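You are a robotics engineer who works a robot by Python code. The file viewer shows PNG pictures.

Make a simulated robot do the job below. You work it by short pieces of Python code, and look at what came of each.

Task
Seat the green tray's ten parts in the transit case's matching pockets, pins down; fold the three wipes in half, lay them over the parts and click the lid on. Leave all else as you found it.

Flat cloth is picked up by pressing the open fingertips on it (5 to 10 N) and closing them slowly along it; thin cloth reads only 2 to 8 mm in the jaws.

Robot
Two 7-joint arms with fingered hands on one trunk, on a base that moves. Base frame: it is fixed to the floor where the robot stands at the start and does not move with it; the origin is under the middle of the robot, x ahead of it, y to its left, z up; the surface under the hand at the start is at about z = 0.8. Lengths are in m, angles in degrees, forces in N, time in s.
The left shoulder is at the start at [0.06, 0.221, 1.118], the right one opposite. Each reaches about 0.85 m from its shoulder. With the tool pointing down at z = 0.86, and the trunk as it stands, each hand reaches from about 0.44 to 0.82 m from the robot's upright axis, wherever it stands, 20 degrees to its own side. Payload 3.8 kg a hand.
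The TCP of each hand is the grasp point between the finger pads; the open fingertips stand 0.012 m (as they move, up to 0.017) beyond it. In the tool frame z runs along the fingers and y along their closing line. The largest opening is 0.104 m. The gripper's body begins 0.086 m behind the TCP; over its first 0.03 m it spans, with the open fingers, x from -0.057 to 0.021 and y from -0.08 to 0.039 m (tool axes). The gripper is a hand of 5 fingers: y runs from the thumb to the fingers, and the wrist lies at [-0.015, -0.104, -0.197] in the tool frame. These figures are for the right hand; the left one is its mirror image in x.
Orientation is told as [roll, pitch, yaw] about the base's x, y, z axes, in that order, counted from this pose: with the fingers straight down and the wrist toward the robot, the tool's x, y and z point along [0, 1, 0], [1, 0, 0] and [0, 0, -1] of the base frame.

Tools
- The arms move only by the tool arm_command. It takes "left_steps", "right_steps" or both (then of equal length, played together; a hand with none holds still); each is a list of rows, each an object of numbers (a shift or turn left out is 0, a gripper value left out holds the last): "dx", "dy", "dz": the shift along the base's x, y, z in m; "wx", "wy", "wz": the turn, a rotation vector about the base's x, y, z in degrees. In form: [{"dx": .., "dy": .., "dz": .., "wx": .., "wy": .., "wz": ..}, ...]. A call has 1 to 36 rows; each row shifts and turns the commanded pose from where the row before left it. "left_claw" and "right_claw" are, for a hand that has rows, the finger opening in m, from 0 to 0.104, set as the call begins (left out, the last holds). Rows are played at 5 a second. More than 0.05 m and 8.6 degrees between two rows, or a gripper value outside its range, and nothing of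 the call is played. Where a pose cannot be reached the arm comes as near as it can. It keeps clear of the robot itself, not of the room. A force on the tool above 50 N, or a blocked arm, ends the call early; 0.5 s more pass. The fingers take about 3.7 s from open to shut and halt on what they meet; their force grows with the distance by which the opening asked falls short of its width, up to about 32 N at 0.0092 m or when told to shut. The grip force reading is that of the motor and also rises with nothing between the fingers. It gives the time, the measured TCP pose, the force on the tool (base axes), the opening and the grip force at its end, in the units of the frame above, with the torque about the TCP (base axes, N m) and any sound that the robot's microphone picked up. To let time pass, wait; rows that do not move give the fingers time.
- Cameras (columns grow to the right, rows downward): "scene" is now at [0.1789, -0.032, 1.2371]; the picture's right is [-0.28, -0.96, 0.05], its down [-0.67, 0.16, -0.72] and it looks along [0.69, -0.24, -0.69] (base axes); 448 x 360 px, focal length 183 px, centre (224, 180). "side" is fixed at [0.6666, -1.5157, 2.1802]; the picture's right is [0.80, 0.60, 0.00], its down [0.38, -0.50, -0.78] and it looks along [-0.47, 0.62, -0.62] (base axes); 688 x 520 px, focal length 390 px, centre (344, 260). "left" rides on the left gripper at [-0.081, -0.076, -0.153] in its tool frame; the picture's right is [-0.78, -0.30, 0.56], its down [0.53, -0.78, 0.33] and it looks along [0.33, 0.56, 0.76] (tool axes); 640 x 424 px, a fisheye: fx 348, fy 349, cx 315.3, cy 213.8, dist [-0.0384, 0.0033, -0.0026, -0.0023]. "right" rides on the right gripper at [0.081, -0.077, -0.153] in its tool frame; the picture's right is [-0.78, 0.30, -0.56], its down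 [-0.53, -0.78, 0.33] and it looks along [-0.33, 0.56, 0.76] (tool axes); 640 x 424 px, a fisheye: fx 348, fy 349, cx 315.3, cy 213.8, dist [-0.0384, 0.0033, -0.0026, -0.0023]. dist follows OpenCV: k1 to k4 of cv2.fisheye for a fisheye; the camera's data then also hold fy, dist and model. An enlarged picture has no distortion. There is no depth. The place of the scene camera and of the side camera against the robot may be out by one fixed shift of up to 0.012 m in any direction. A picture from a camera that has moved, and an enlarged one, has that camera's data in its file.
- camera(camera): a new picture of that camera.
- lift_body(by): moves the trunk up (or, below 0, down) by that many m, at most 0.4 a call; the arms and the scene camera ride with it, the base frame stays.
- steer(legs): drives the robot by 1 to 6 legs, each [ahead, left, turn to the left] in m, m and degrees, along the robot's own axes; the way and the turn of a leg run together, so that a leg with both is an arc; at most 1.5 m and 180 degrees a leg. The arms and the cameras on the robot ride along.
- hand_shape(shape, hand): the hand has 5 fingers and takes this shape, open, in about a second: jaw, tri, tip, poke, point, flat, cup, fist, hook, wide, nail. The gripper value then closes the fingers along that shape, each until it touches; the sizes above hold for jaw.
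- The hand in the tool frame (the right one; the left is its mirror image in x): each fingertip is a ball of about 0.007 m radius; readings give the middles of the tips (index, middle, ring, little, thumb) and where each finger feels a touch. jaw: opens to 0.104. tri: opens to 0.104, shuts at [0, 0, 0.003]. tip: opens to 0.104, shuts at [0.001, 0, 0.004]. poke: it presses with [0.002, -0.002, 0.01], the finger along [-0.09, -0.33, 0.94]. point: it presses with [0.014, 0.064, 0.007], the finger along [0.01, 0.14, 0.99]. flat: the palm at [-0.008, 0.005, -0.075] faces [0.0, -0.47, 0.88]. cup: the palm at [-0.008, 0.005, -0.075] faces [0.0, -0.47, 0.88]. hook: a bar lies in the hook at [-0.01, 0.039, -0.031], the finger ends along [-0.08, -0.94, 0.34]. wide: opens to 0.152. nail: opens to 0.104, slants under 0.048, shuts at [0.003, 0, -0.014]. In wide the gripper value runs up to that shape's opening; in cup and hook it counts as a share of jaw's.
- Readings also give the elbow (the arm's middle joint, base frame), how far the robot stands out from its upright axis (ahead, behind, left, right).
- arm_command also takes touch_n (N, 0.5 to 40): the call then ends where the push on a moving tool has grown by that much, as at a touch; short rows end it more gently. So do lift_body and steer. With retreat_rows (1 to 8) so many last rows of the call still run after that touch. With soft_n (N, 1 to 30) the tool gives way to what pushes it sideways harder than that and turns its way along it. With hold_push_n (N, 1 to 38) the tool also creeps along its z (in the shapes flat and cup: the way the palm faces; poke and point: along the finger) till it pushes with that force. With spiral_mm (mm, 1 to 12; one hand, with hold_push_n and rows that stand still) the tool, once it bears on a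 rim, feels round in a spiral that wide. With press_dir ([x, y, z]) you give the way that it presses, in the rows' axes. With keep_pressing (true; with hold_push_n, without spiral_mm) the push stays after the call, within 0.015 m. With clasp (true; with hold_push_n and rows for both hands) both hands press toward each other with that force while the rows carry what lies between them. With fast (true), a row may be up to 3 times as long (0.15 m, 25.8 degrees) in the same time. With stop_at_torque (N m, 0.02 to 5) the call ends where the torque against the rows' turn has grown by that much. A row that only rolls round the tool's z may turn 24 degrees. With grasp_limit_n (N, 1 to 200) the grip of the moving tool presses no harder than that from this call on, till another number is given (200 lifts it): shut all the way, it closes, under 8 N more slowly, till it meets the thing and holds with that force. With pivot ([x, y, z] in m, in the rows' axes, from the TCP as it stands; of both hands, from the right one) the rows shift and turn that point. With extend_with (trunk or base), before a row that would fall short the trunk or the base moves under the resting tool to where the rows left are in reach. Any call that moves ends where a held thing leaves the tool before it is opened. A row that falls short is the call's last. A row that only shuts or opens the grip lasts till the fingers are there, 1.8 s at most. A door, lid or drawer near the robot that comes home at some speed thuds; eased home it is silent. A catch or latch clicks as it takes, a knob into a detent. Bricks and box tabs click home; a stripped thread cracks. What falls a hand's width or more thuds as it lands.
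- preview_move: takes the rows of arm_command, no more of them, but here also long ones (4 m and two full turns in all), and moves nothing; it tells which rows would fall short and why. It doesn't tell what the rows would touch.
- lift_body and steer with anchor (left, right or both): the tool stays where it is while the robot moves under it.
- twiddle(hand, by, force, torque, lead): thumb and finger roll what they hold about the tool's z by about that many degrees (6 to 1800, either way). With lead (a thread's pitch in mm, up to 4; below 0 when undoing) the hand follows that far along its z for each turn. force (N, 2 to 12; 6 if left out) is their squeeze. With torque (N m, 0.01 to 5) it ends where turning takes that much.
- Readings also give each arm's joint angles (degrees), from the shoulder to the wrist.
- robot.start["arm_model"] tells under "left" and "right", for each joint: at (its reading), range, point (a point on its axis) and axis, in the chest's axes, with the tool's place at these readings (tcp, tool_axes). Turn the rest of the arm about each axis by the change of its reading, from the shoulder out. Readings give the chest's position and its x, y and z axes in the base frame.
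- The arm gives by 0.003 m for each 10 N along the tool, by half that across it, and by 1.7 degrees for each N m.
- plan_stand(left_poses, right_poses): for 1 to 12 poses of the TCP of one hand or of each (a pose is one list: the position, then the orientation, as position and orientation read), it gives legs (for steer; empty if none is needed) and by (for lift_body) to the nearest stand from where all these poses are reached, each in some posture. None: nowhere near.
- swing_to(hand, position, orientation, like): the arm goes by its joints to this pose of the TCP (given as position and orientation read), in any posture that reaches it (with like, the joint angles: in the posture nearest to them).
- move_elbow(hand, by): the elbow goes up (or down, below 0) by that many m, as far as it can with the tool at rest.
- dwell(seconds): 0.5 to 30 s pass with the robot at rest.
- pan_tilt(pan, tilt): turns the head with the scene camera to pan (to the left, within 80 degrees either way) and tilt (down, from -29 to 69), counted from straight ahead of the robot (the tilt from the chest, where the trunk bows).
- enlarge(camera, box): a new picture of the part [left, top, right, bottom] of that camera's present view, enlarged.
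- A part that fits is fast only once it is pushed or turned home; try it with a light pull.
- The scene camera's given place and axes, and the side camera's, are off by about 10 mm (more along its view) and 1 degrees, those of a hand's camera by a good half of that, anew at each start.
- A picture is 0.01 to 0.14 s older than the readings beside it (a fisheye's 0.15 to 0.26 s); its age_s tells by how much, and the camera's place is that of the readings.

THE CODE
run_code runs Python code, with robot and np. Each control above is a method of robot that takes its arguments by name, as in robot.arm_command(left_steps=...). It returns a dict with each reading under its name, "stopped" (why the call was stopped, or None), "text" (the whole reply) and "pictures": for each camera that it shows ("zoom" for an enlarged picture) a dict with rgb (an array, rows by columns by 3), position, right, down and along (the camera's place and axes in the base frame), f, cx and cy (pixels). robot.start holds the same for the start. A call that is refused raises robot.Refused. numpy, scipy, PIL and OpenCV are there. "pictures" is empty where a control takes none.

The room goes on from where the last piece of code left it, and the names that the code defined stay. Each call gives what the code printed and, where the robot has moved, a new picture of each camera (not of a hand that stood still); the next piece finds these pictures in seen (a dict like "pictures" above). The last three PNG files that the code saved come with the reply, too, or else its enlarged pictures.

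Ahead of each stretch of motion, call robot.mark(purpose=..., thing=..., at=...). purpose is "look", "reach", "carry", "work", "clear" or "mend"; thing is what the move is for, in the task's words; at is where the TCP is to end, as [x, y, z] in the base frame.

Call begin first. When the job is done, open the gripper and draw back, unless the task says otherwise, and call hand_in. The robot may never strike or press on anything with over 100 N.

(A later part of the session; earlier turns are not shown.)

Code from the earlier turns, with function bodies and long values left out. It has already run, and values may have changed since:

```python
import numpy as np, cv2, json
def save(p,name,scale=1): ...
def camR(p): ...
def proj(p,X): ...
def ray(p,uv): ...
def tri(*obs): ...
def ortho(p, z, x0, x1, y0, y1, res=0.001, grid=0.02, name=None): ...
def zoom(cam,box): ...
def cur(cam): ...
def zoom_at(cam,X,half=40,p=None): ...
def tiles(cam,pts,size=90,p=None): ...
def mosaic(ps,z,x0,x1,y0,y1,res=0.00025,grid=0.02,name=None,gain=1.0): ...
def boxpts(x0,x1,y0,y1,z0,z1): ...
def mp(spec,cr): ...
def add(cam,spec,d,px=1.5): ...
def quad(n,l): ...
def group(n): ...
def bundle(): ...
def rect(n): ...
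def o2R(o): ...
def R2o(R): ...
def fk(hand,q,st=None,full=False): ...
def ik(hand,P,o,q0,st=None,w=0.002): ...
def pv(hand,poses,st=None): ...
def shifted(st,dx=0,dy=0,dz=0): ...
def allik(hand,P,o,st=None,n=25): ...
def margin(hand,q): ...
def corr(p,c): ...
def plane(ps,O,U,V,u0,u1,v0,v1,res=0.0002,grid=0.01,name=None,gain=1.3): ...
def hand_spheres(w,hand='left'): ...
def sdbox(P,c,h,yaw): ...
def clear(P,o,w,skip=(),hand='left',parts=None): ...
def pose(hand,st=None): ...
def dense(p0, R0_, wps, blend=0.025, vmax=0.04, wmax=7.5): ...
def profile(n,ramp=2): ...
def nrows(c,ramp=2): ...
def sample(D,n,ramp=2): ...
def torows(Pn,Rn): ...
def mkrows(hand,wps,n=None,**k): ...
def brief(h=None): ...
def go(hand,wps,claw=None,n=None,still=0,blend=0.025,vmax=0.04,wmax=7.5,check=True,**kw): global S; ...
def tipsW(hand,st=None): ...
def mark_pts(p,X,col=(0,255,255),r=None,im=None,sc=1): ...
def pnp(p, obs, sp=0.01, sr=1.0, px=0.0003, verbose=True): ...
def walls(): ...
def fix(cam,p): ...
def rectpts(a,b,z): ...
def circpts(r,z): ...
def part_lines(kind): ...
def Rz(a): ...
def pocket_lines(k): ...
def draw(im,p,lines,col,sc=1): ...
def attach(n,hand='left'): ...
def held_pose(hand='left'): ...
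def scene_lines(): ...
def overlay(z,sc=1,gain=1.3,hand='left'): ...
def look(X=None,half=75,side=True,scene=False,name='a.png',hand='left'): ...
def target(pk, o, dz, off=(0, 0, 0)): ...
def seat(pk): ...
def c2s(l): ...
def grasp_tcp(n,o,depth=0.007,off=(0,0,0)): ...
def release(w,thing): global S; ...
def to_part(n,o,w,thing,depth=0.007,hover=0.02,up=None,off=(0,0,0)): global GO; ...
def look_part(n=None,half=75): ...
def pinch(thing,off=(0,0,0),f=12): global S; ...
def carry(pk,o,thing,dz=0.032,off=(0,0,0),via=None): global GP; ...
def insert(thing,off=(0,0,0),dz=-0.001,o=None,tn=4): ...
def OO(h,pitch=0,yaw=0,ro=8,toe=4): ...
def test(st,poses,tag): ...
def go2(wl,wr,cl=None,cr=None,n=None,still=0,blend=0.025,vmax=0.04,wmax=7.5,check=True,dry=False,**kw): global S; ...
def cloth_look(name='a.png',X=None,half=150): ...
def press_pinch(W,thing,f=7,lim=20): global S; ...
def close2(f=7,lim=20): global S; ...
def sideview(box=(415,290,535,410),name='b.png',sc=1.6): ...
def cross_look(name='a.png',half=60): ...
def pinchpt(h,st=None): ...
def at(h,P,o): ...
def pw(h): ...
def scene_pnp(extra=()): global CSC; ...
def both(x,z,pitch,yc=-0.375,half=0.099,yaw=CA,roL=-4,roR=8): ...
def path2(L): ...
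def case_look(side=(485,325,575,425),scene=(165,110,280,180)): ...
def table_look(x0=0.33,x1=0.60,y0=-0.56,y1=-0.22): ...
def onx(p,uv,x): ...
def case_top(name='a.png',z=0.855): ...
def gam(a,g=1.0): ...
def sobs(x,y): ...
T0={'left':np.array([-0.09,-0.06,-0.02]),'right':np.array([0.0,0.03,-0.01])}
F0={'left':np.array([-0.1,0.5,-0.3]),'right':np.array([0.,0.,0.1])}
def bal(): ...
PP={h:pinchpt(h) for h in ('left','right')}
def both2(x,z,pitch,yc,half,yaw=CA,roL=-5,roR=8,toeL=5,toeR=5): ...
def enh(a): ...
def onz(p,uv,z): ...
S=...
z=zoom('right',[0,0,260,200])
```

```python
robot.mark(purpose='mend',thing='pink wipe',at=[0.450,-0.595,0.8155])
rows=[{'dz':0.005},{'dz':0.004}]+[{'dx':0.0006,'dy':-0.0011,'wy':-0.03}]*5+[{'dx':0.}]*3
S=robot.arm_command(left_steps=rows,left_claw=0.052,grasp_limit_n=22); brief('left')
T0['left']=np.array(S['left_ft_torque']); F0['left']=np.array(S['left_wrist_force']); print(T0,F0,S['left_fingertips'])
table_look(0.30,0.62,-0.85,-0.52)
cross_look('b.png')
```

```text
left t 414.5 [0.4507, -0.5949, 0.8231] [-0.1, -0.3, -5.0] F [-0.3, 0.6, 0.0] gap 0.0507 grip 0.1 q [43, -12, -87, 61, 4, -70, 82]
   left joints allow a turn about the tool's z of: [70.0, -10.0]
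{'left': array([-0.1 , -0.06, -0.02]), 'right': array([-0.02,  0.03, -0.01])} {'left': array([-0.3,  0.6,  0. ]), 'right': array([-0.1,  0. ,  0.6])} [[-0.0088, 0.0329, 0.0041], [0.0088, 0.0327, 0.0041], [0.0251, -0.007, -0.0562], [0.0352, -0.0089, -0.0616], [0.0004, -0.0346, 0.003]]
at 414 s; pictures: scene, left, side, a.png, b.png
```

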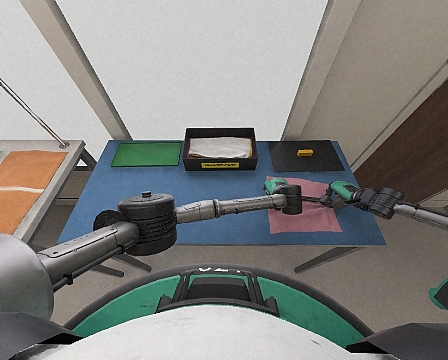

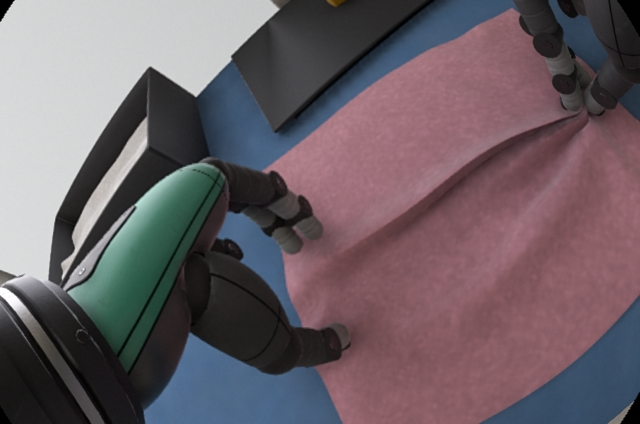

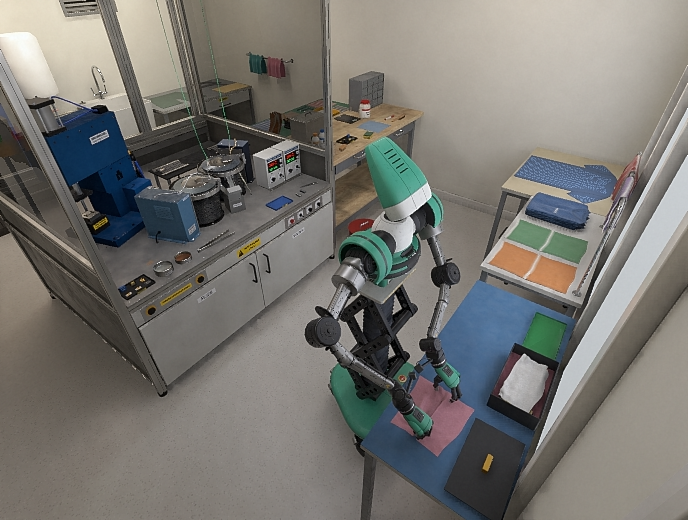

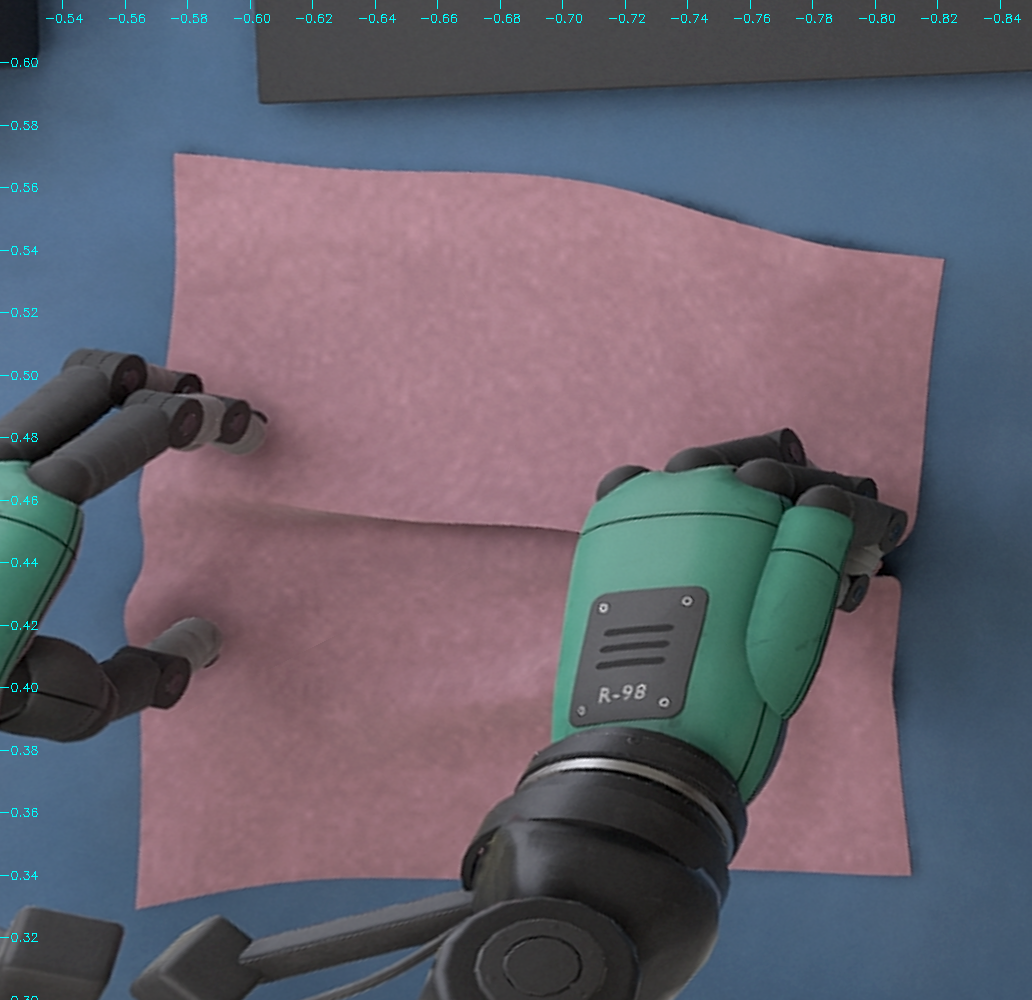

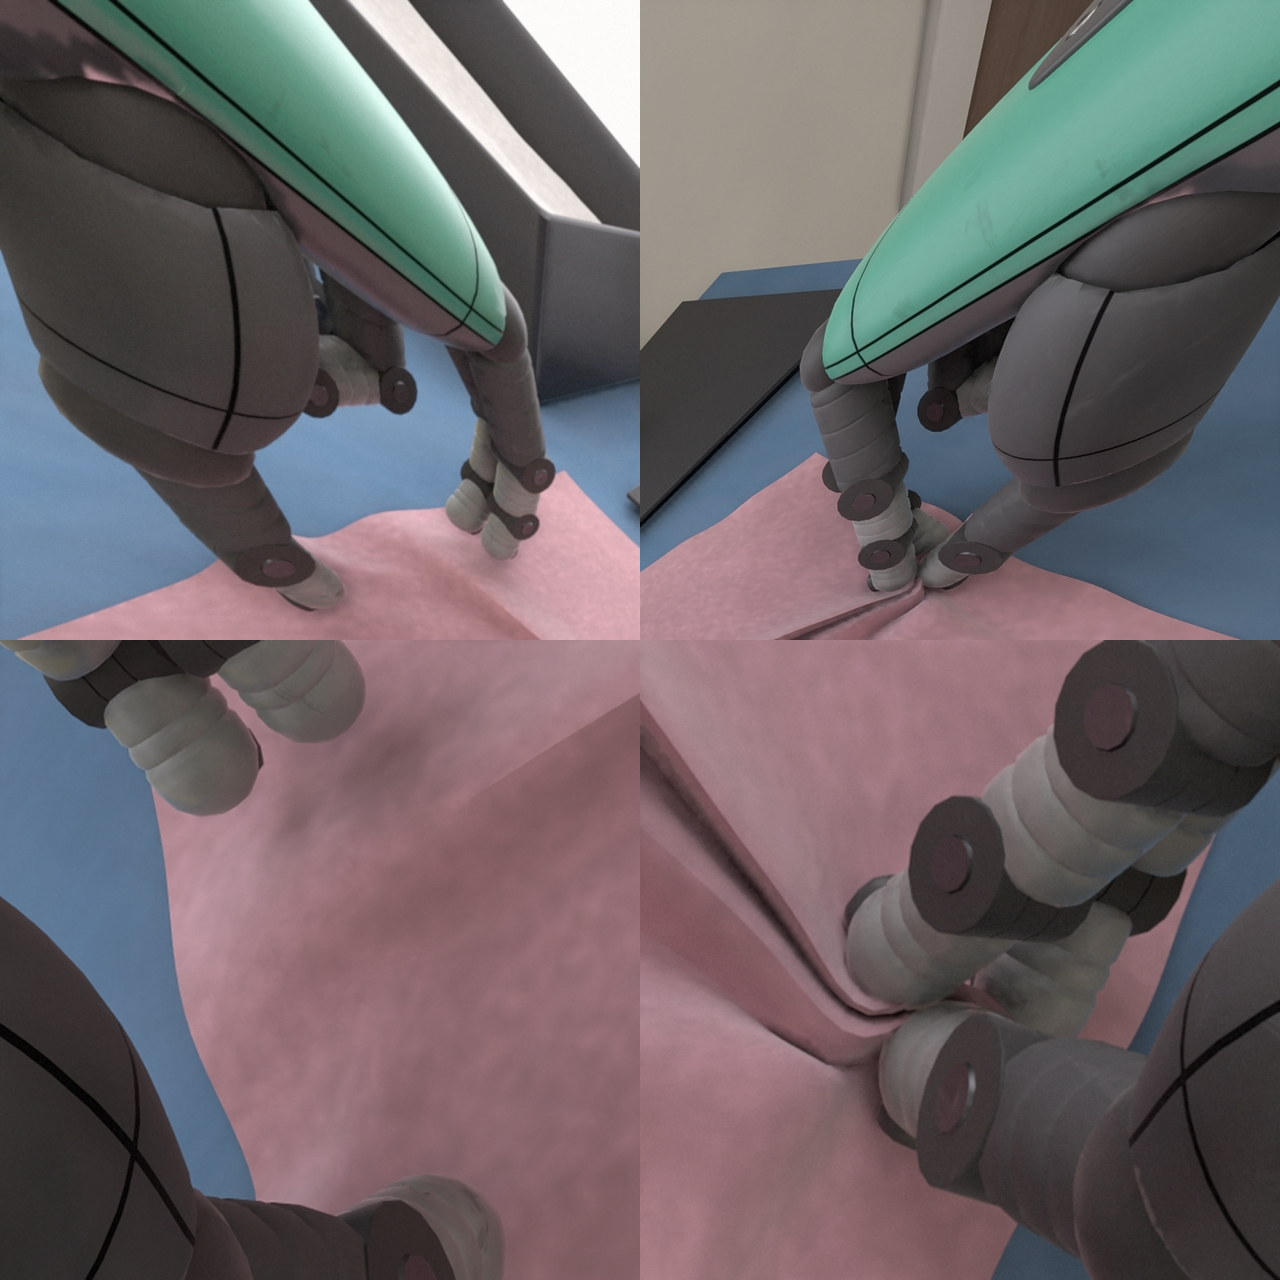

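```python
go('left',[([0.4503,-0.595,0.8155],[0,-0.75,-5])],n=2,still=5,hold_push_n=3.2,press_dir=[0,0,-1])
b=bal(); print(S['left_ft_torque'],S['left_mean force'])
```

```text
left t 416.3 [0.4507, -0.5949, 0.8159] [-0.1, -0.8, -5.0] F [0.5, 1.2, 3.8] gap 0.0518 grip 0.1 q [42, -12, -87, 60, 3, -69, 82]
   left joints allow a turn about the tool's z of: [70.0, 0.0]
left Fz 3.8 Fx 0.8 rx -0.0365 finger share 0.02 tips [[-0.0088, 0.0329, 0.0041], [0.0088, 0.0327, 0.0041], [0.0004, -0.0346, 0.003]]
right Fz 5.8 Fx -0.3 rx -0.0081 finger share 0.54 tips [[0.0102, -0.0031, 0.0016], [-0.0075, 0.0, 0.0036], [-0.0004, -0.0128, 0.0032]]
[-0.09, 0.07, -0.05] [0.01, 1.13, 4.58]
at 416 s; pictures: scene, left, side
```

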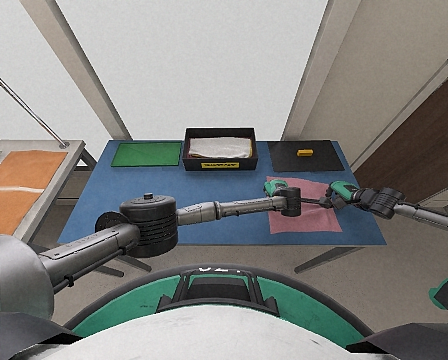

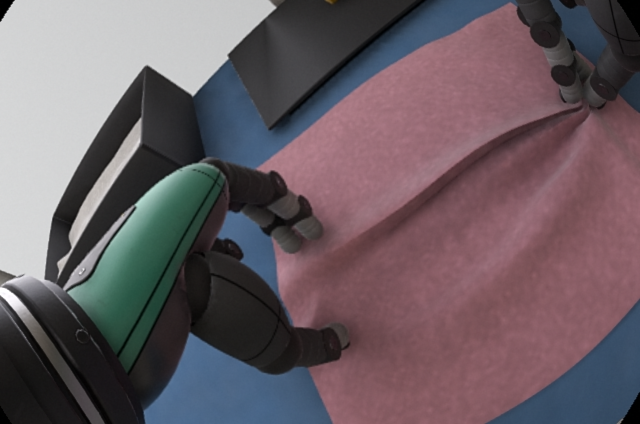

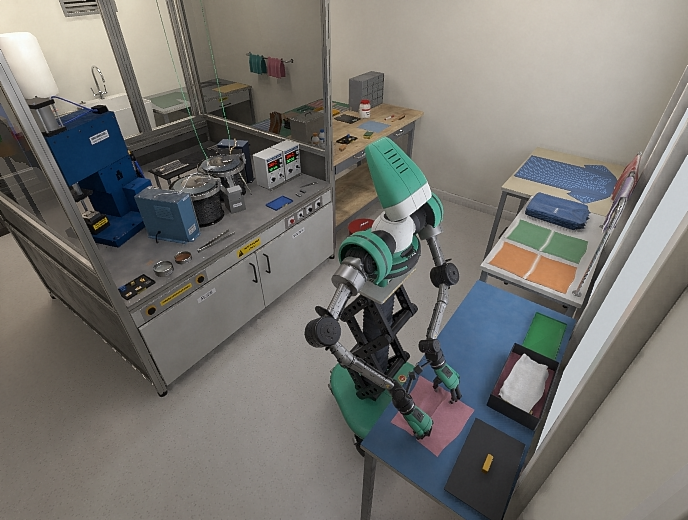

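```python
S=robot.arm_command(left_steps=[{'wy':0.35}]+[{'dx':0.}]*3,hold_push_n=3.2,press_dir=[0,0,-1]); brief('left')
b=bal(); print(S['left_ft_torque'],S['left_mean force'])
```

```text
left t 417.7 [0.4507, -0.5946, 0.8156] [-0.1, -0.9, -5.0] F [0.1, 0.3, 2.1] gap 0.0521 grip 0.1 q [42, -12, -87, 60, 3, -69, 82]
   left joints allow a turn about the tool's z of: [70.0, 0.0]
left Fz 2.1 Fx 0.4 rx 0.0455 finger share 1.18 tips [[-0.0088, 0.0329, 0.0041], [0.0088, 0.0327, 0.0041], [-0.0014, -0.0349, 0.0025]]
right Fz 5.8 Fx -0.2 rx -0.0082 finger share 0.53 tips [[0.0102, -0.0031, 0.0016], [-0.0075, 0.0, 0.0036], [-0.0004, -0.0128, 0.0032]]
[-0.1, -0.16, -0.03] [0.23, 0.77, 2.44]
at 418 s; pictures: scene, side
```

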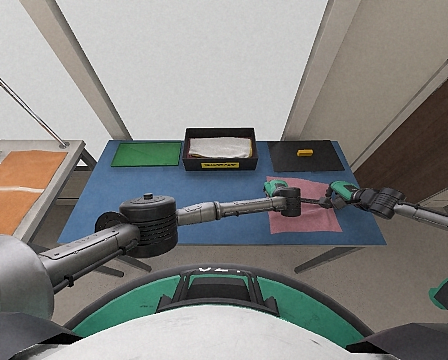

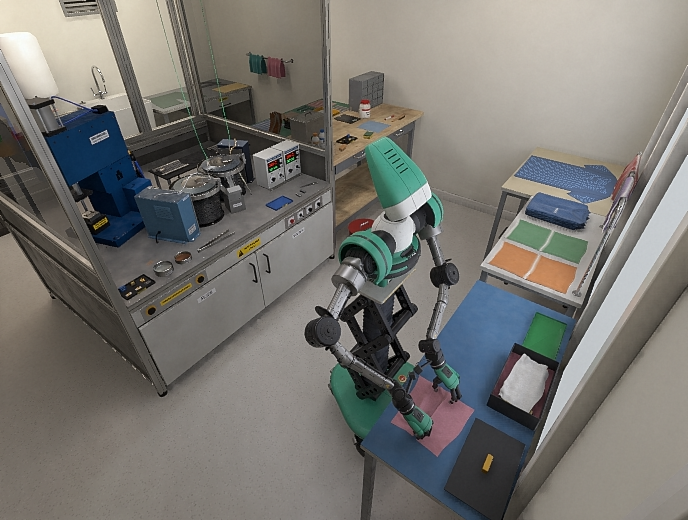

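```python
S=robot.arm_command(left_steps=[{'wy':-0.2}]+[{'dx':0.}]*3,hold_push_n=3.8,press_dir=[0,0,-1]); brief('left')
b=bal(); print(S['left_ft_torque'],S['left_mean force'])
```

```text
left t 418.7 [0.4503, -0.5948, 0.8159] [-0.2, -0.6, -4.9] F [-0.3, -0.1, 2.3] gap 0.0521 grip 0.1 q [42, -12, -87, 60, 3, -69, 82]
   left joints allow a turn about the tool's z of: [70.0, 0.0]
left Fz 2.3 Fx 0.0 rx -0.0348 finger share 0.02 tips [[-0.0088, 0.0329, 0.0041], [0.0088, 0.0327, 0.0041], [-0.0006, -0.0331, 0.0033]]
right Fz 5.8 Fx -0.2 rx -0.0065 finger share 0.65 tips [[0.0102, -0.0031, 0.0016], [-0.0075, 0.0, 0.0036], [-0.0004, -0.0128, 0.0032]]
[-0.1, 0.02, -0.01] [-0.21, 0.03, 3.31]
at 419 s; pictures: scene, side
```

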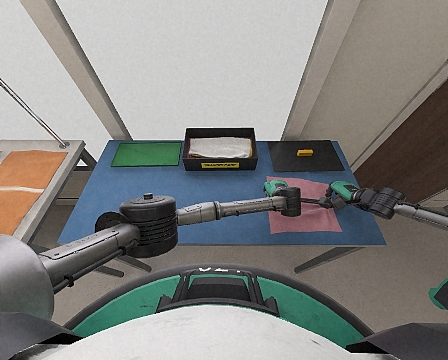

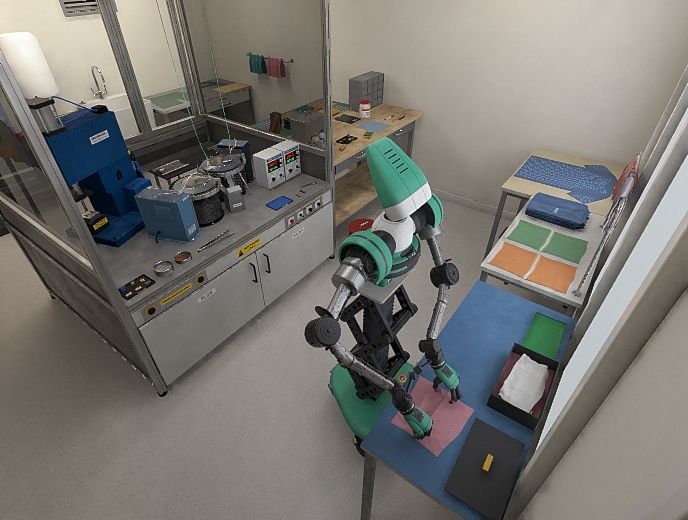

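```python
robot.mark(purpose='work',thing='pink wipe',at=[0.450,-0.595,0.8155])
S=robot.arm_command(left_steps=[{'wy':0.06}]+[{'dx':0.}]*6,left_claw=0.024,hold_push_n=3.8,press_dir=[0,0,-1]); brief('left')
b=bal(); print(S['left_ft_torque'],S['left_mean force'])
table_look(0.30,0.62,-0.85,-0.52)
cross_look('b.png')
```

```text
left t 420.8 [0.4507, -0.5938, 0.8148] [-0.1, -1.0, -4.9] F [0.9, 1.5, 4.9] gap 0.0123 grip 1.6 q [42, -12, -87, 60, 3, -69, 83]
   left joints allow a turn about the tool's z of: [70.0, 0.0]
left Fz 4.9 Fx 1.2 rx 0.0055 finger share 0.82 tips [[-0.0083, 0.009, 0.0029], [0.0092, 0.0103, 0.0032], [-0.0001, -0.0107, 0.0021]]
right Fz 5.6 Fx -0.2 rx -0.0103 finger share 0.38 tips [[0.0102, -0.0031, 0.0016], [-0.0075, 0.0, 0.0036], [-0.0004, -0.0128, 0.0032]]
[-0.08, -0.1, 0.02] [-0.48, 0.5, 3.14]
at 421 s; pictures: scene, left, side, a.png, b.png
```

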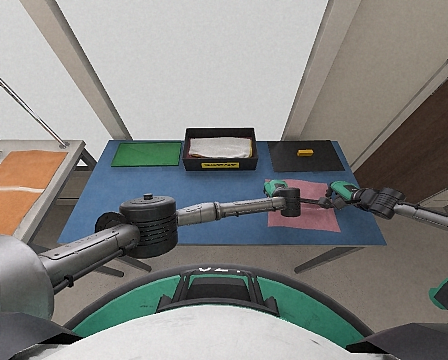

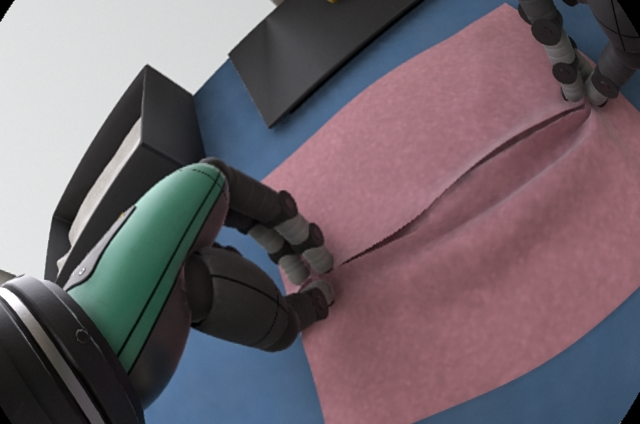

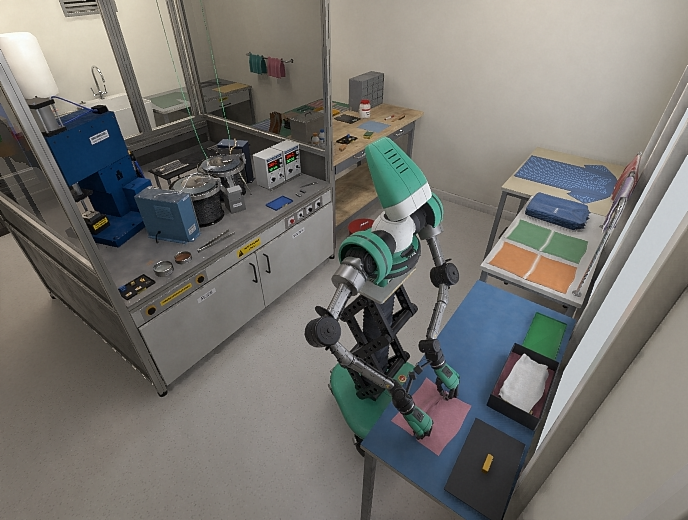

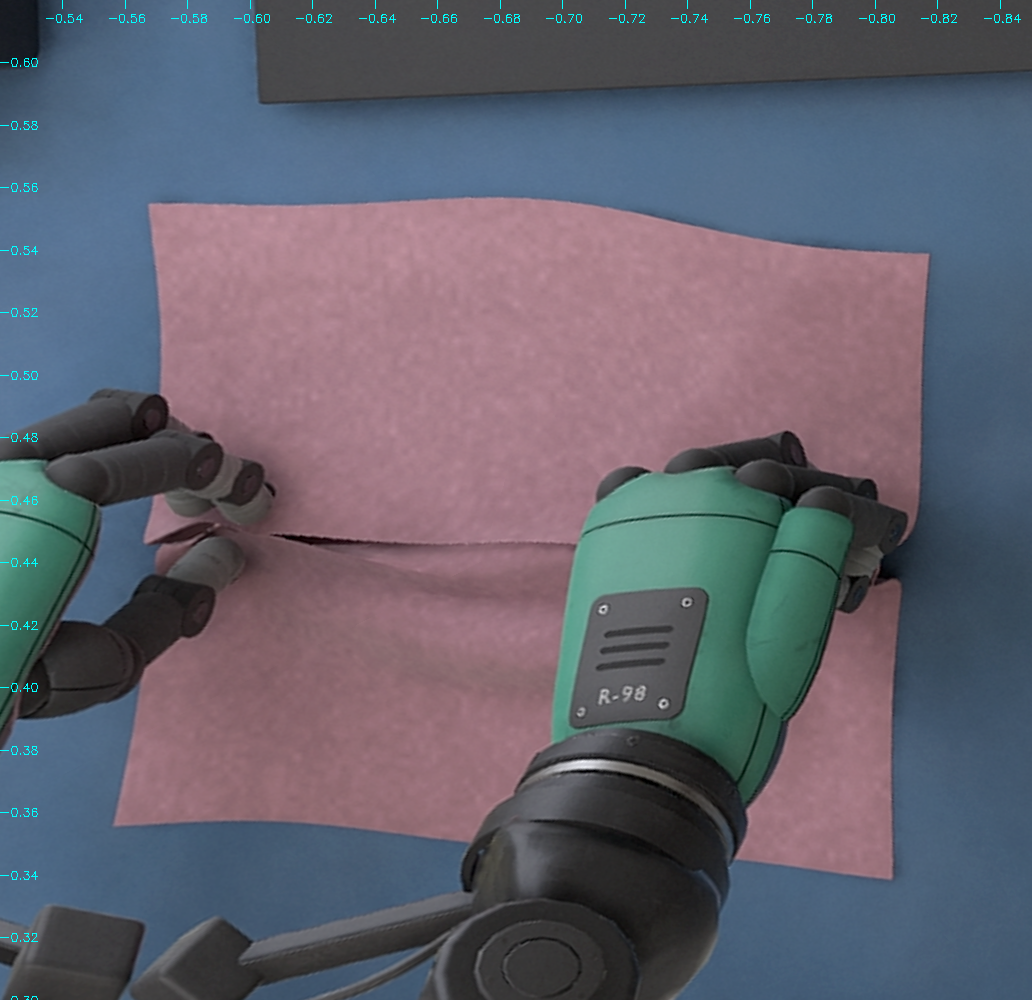

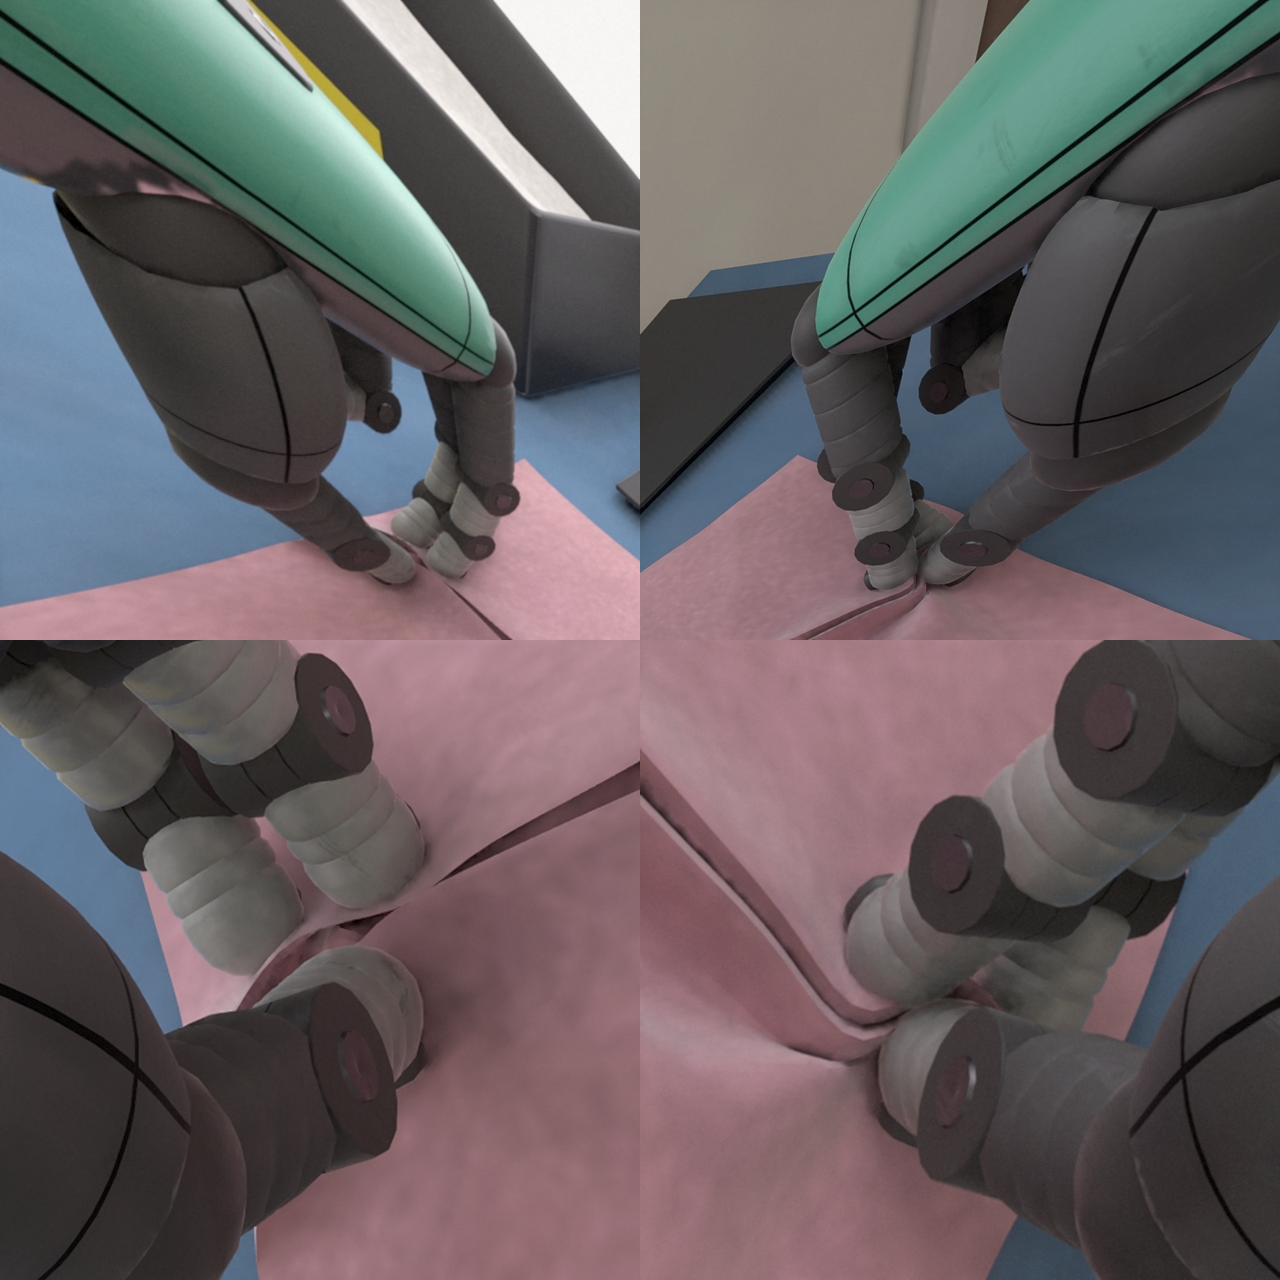

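```python
S=robot.arm_command(left_steps=[{'dx':0.}]*5,left_claw=0.0,hold_push_n=3.5,press_dir=[0,0,-1],grasp_limit_n=16); brief('left')
b=bal(); print(S['left_ft_torque'],S['left_mean force'])
table_look(0.30,0.62,-0.85,-0.52)
cross_look('b.png',40)
```

```text
left t 422.2 [0.4514, -0.594, 0.8152] [-0.1, -0.9, -4.9] F [1.9, 0.9, 4.4] gap 0.0053 grip 15.8 q [42, -12, -87, 60, 3, -69, 82]
   left joints allow a turn about the tool's z of: [70.0, 0.0]
left Fz 4.4 Fx 2.2 rx 0.0059 finger share 0.94 tips [[-0.0095, 0.007, 0.0029], [0.0076, 0.0069, 0.0031], [-0.0009, -0.0071, 0.0007]]
right Fz 5.7 Fx -0.4 rx -0.0062 finger share 0.67 tips [[0.0102, -0.0031, 0.0016], [-0.0075, 0.0, 0.0036], [-0.0004, -0.0128, 0.0032]]
[-0.15, -0.11, -0.03] [1.41, 1.35, 3.37]
at 433 s; pictures: scene, left, side, a.png, b.png
```

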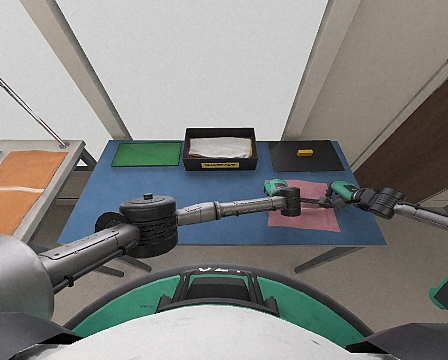

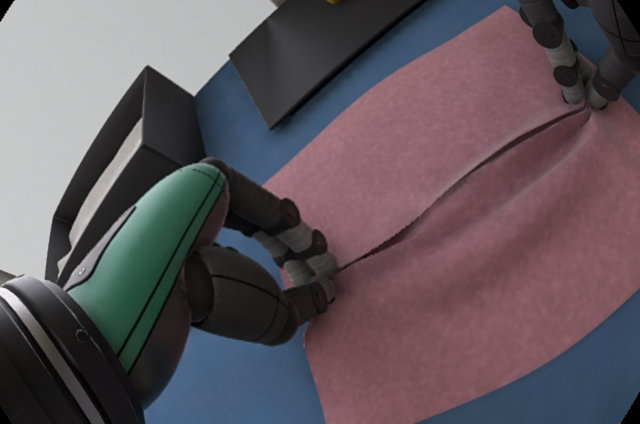

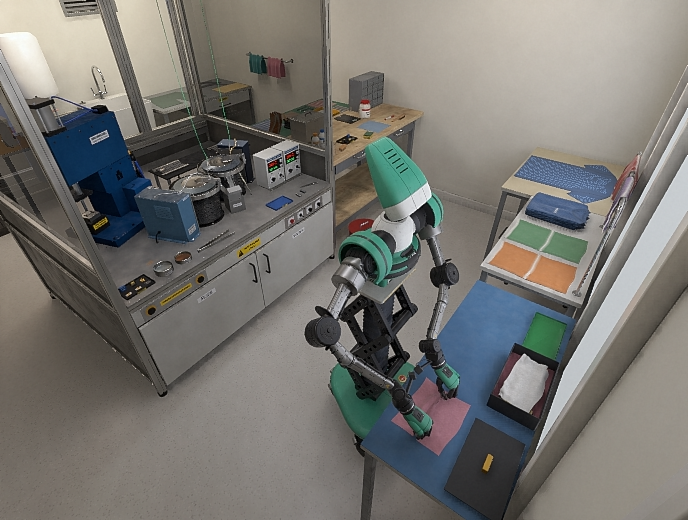

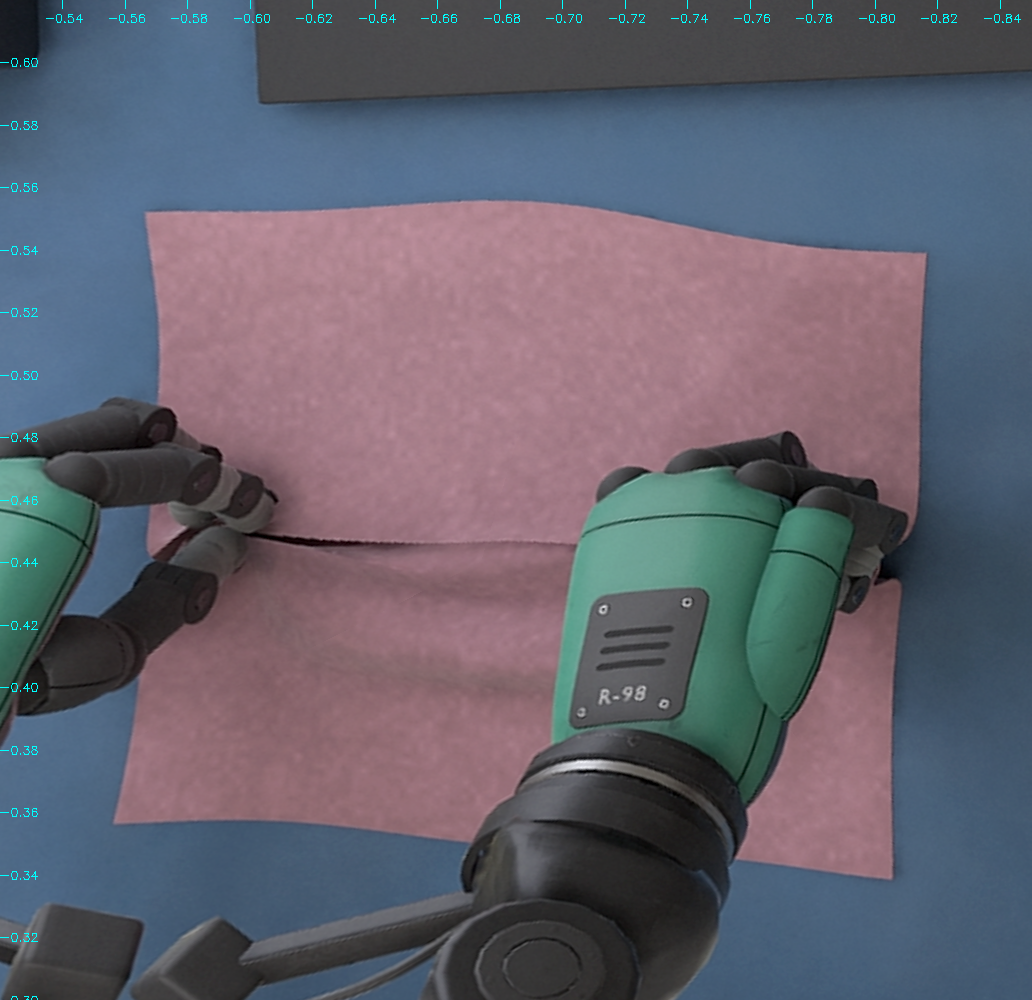

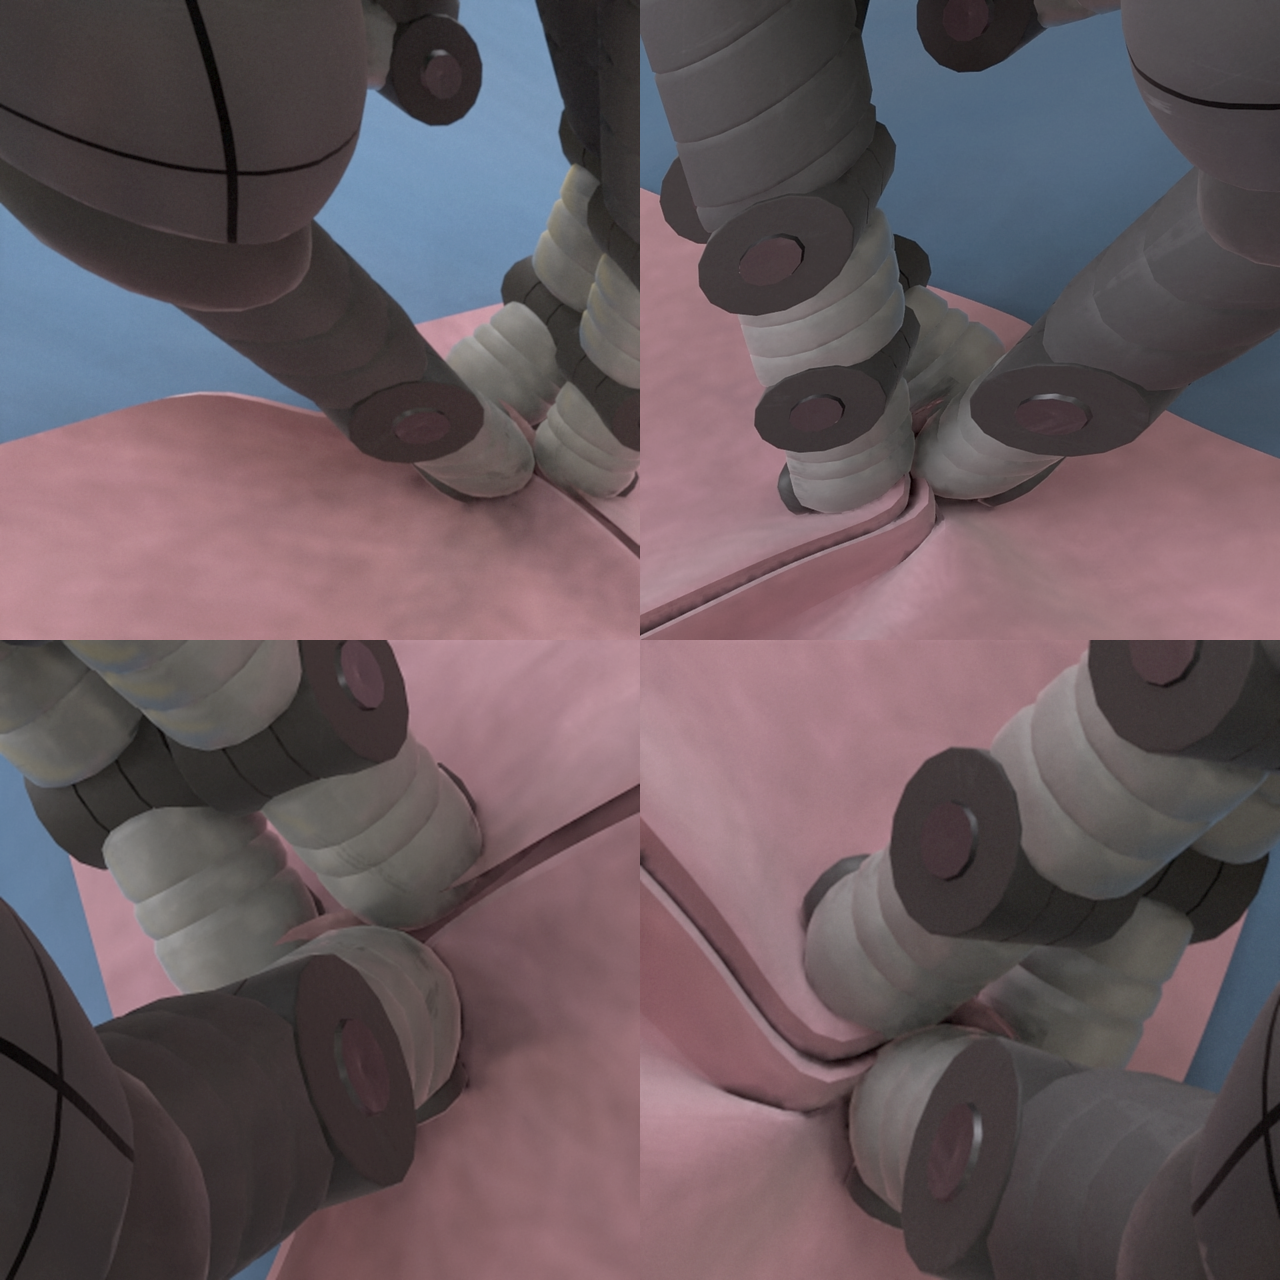

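```python
for h in ('left','right'): PP[h]=pinchpt(h); print(h,PP[h],pw(h))
robot.mark(purpose='work',thing='pink wipe',at=[0.45,-0.69,0.87])
rows=[{'dz':0.004},{'dz':0.006},{'dz':0.008},{'dz':0.01},{'dz':0.012},{'dz':0.012}]
S=robot.arm_command(left_steps=rows,right_steps=rows); brief()
cross_look('b.png',110)
```

```text
left [-0.0009 -0.0001  0.0019] [ 0.4513 -0.5949  0.8134]
right [ 0.0005 -0.0072  0.0029] [ 0.4449 -0.7835  0.8125]
left t 436.4 [0.4505, -0.5945, 0.8648] [0.0, -0.8, -4.9] F [-0.6, 0.0, -0.3] gap 0.0022 grip 16.0 q [46, -9, -86, 70, 7, -77, 81]
right t 436.4 [0.4524, -0.7839, 0.8651] [-0.2, -0.4, 4.8] F [0.0, 0.3, 0.3] gap 0.0 grip 16.0 q [23, 82, -61, 106, 34, -24, 51]
   left joints allow a turn about the tool's z of: [120.0, -10.0]
   right joints allow a turn about the tool's z of: [160.0, 0.0]
at 443 s; pictures: scene, right, left, side, b.png
```

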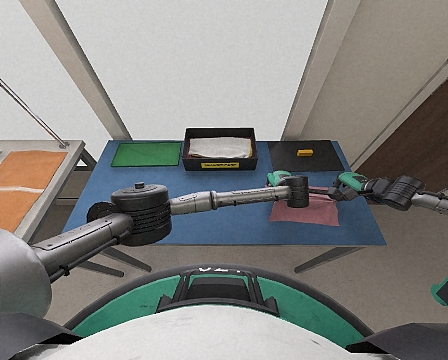

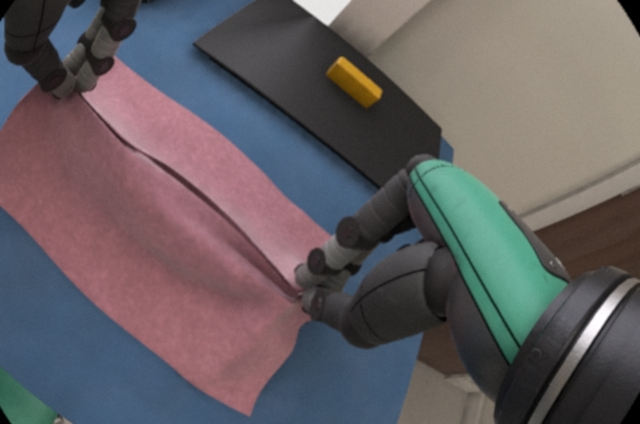

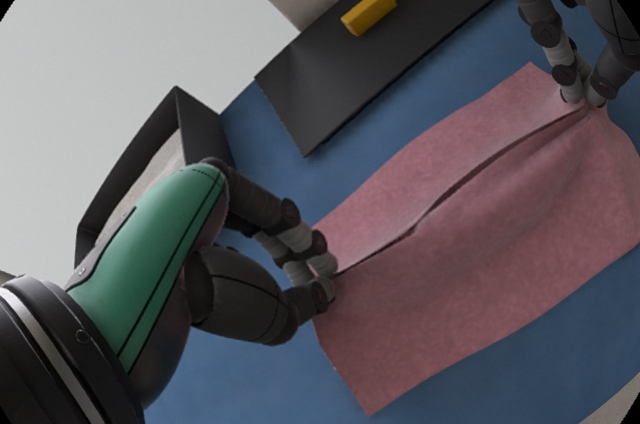

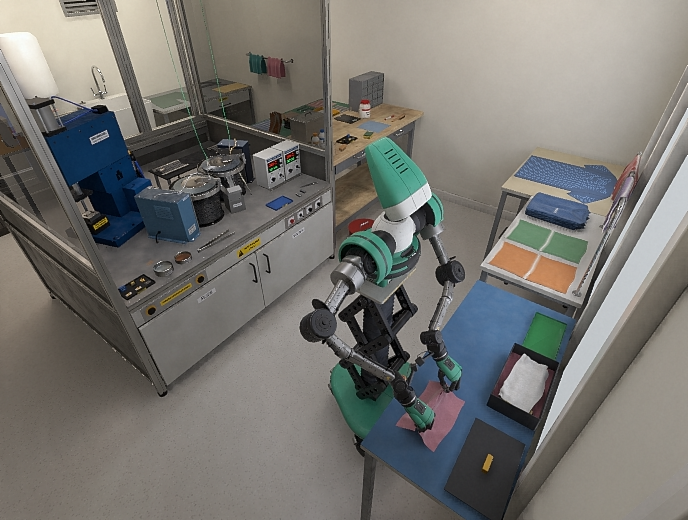

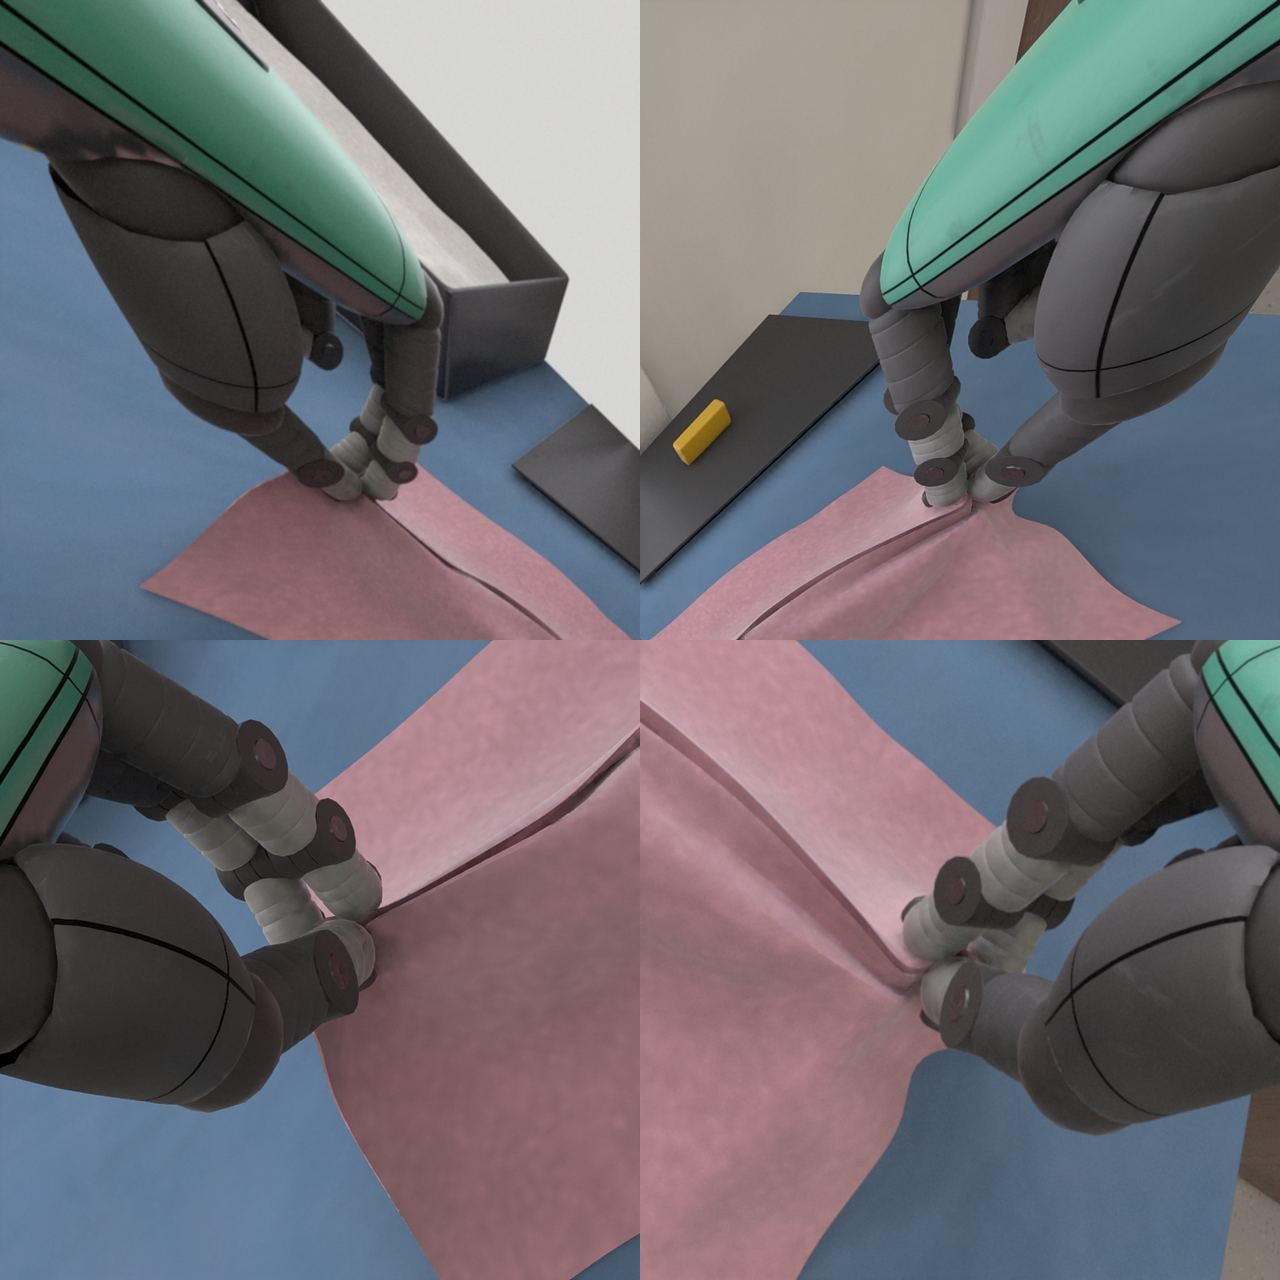

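```python
for h in ('left','right'): PP[h]=pinchpt(h); print(h,PP[h],pw(h))
half=np.linalg.norm(pw('left')-pw('right'))/2; print(half)
robot.mark(purpose='carry',thing='pink wipe',at=[0.55,-0.381,1.03])
L=[both2(0.45,0.94,-0.6,-0.689,half,yaw=-1,roL=0,roR=0),both2(0.475,1.0,-3,-0.58,half,yaw=0,roL=-2,roR=3),both2(0.52,1.025,-6,-0.42,half,roL=-4,roR=7),both2(0.55,1.03,-8,-0.381,half)]
wl,wr=path2(L)
go2(wl,wr,vmax=0.018,dry=True)
go2(wl,wr,vmax=0.018,still=1)
cross_look('b.png',130)
```

```text
left [-0.0012 -0.0008  0.0027] [ 0.4497 -0.5956  0.862 ]
right [-0.0003 -0.0076  0.0026] [ 0.4449 -0.7848  0.8625]
0.0946478918399154
26 every row is in reach
left fingertips at the last pose, as now bent (base frame): [[0.554, -0.294, 1.031], [0.555, -0.277, 1.031], [0.537, -0.253, 1.095], [0.536, -0.241, 1.099], [0.541, -0.286, 1.031]]
right fingertips at the last pose, as now bent (base frame): [[0.555, -0.465, 1.032], [0.561, -0.482, 1.029], [0.55, -0.51, 1.093], [0.549, -0.523, 1.097], [0.547, -0.477, 1.028]]
left t 451.0 [0.5487, -0.2848, 1.0332] [-4.9, -8.0, -3.5] F [-0.3, 0.3, -0.3] gap 0.0022 grip 15.9 q [57, 51, -69, 118, 31, -68, 67]
right t 451.0 [0.5593, -0.475, 1.033] [7.9, -8.0, 6.2] F [0.0, 0.1, 0.5] gap 0.0 grip 15.9 q [46, 41, -57, 113, 28, -69, 57]
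   left joints allow a turn about the tool's z of: [210.0, -120.0]
   right joints allow a turn about the tool's z of: [120.0, -210.0]
at 451 s; pictures: scene, right, left, side, b.png
```

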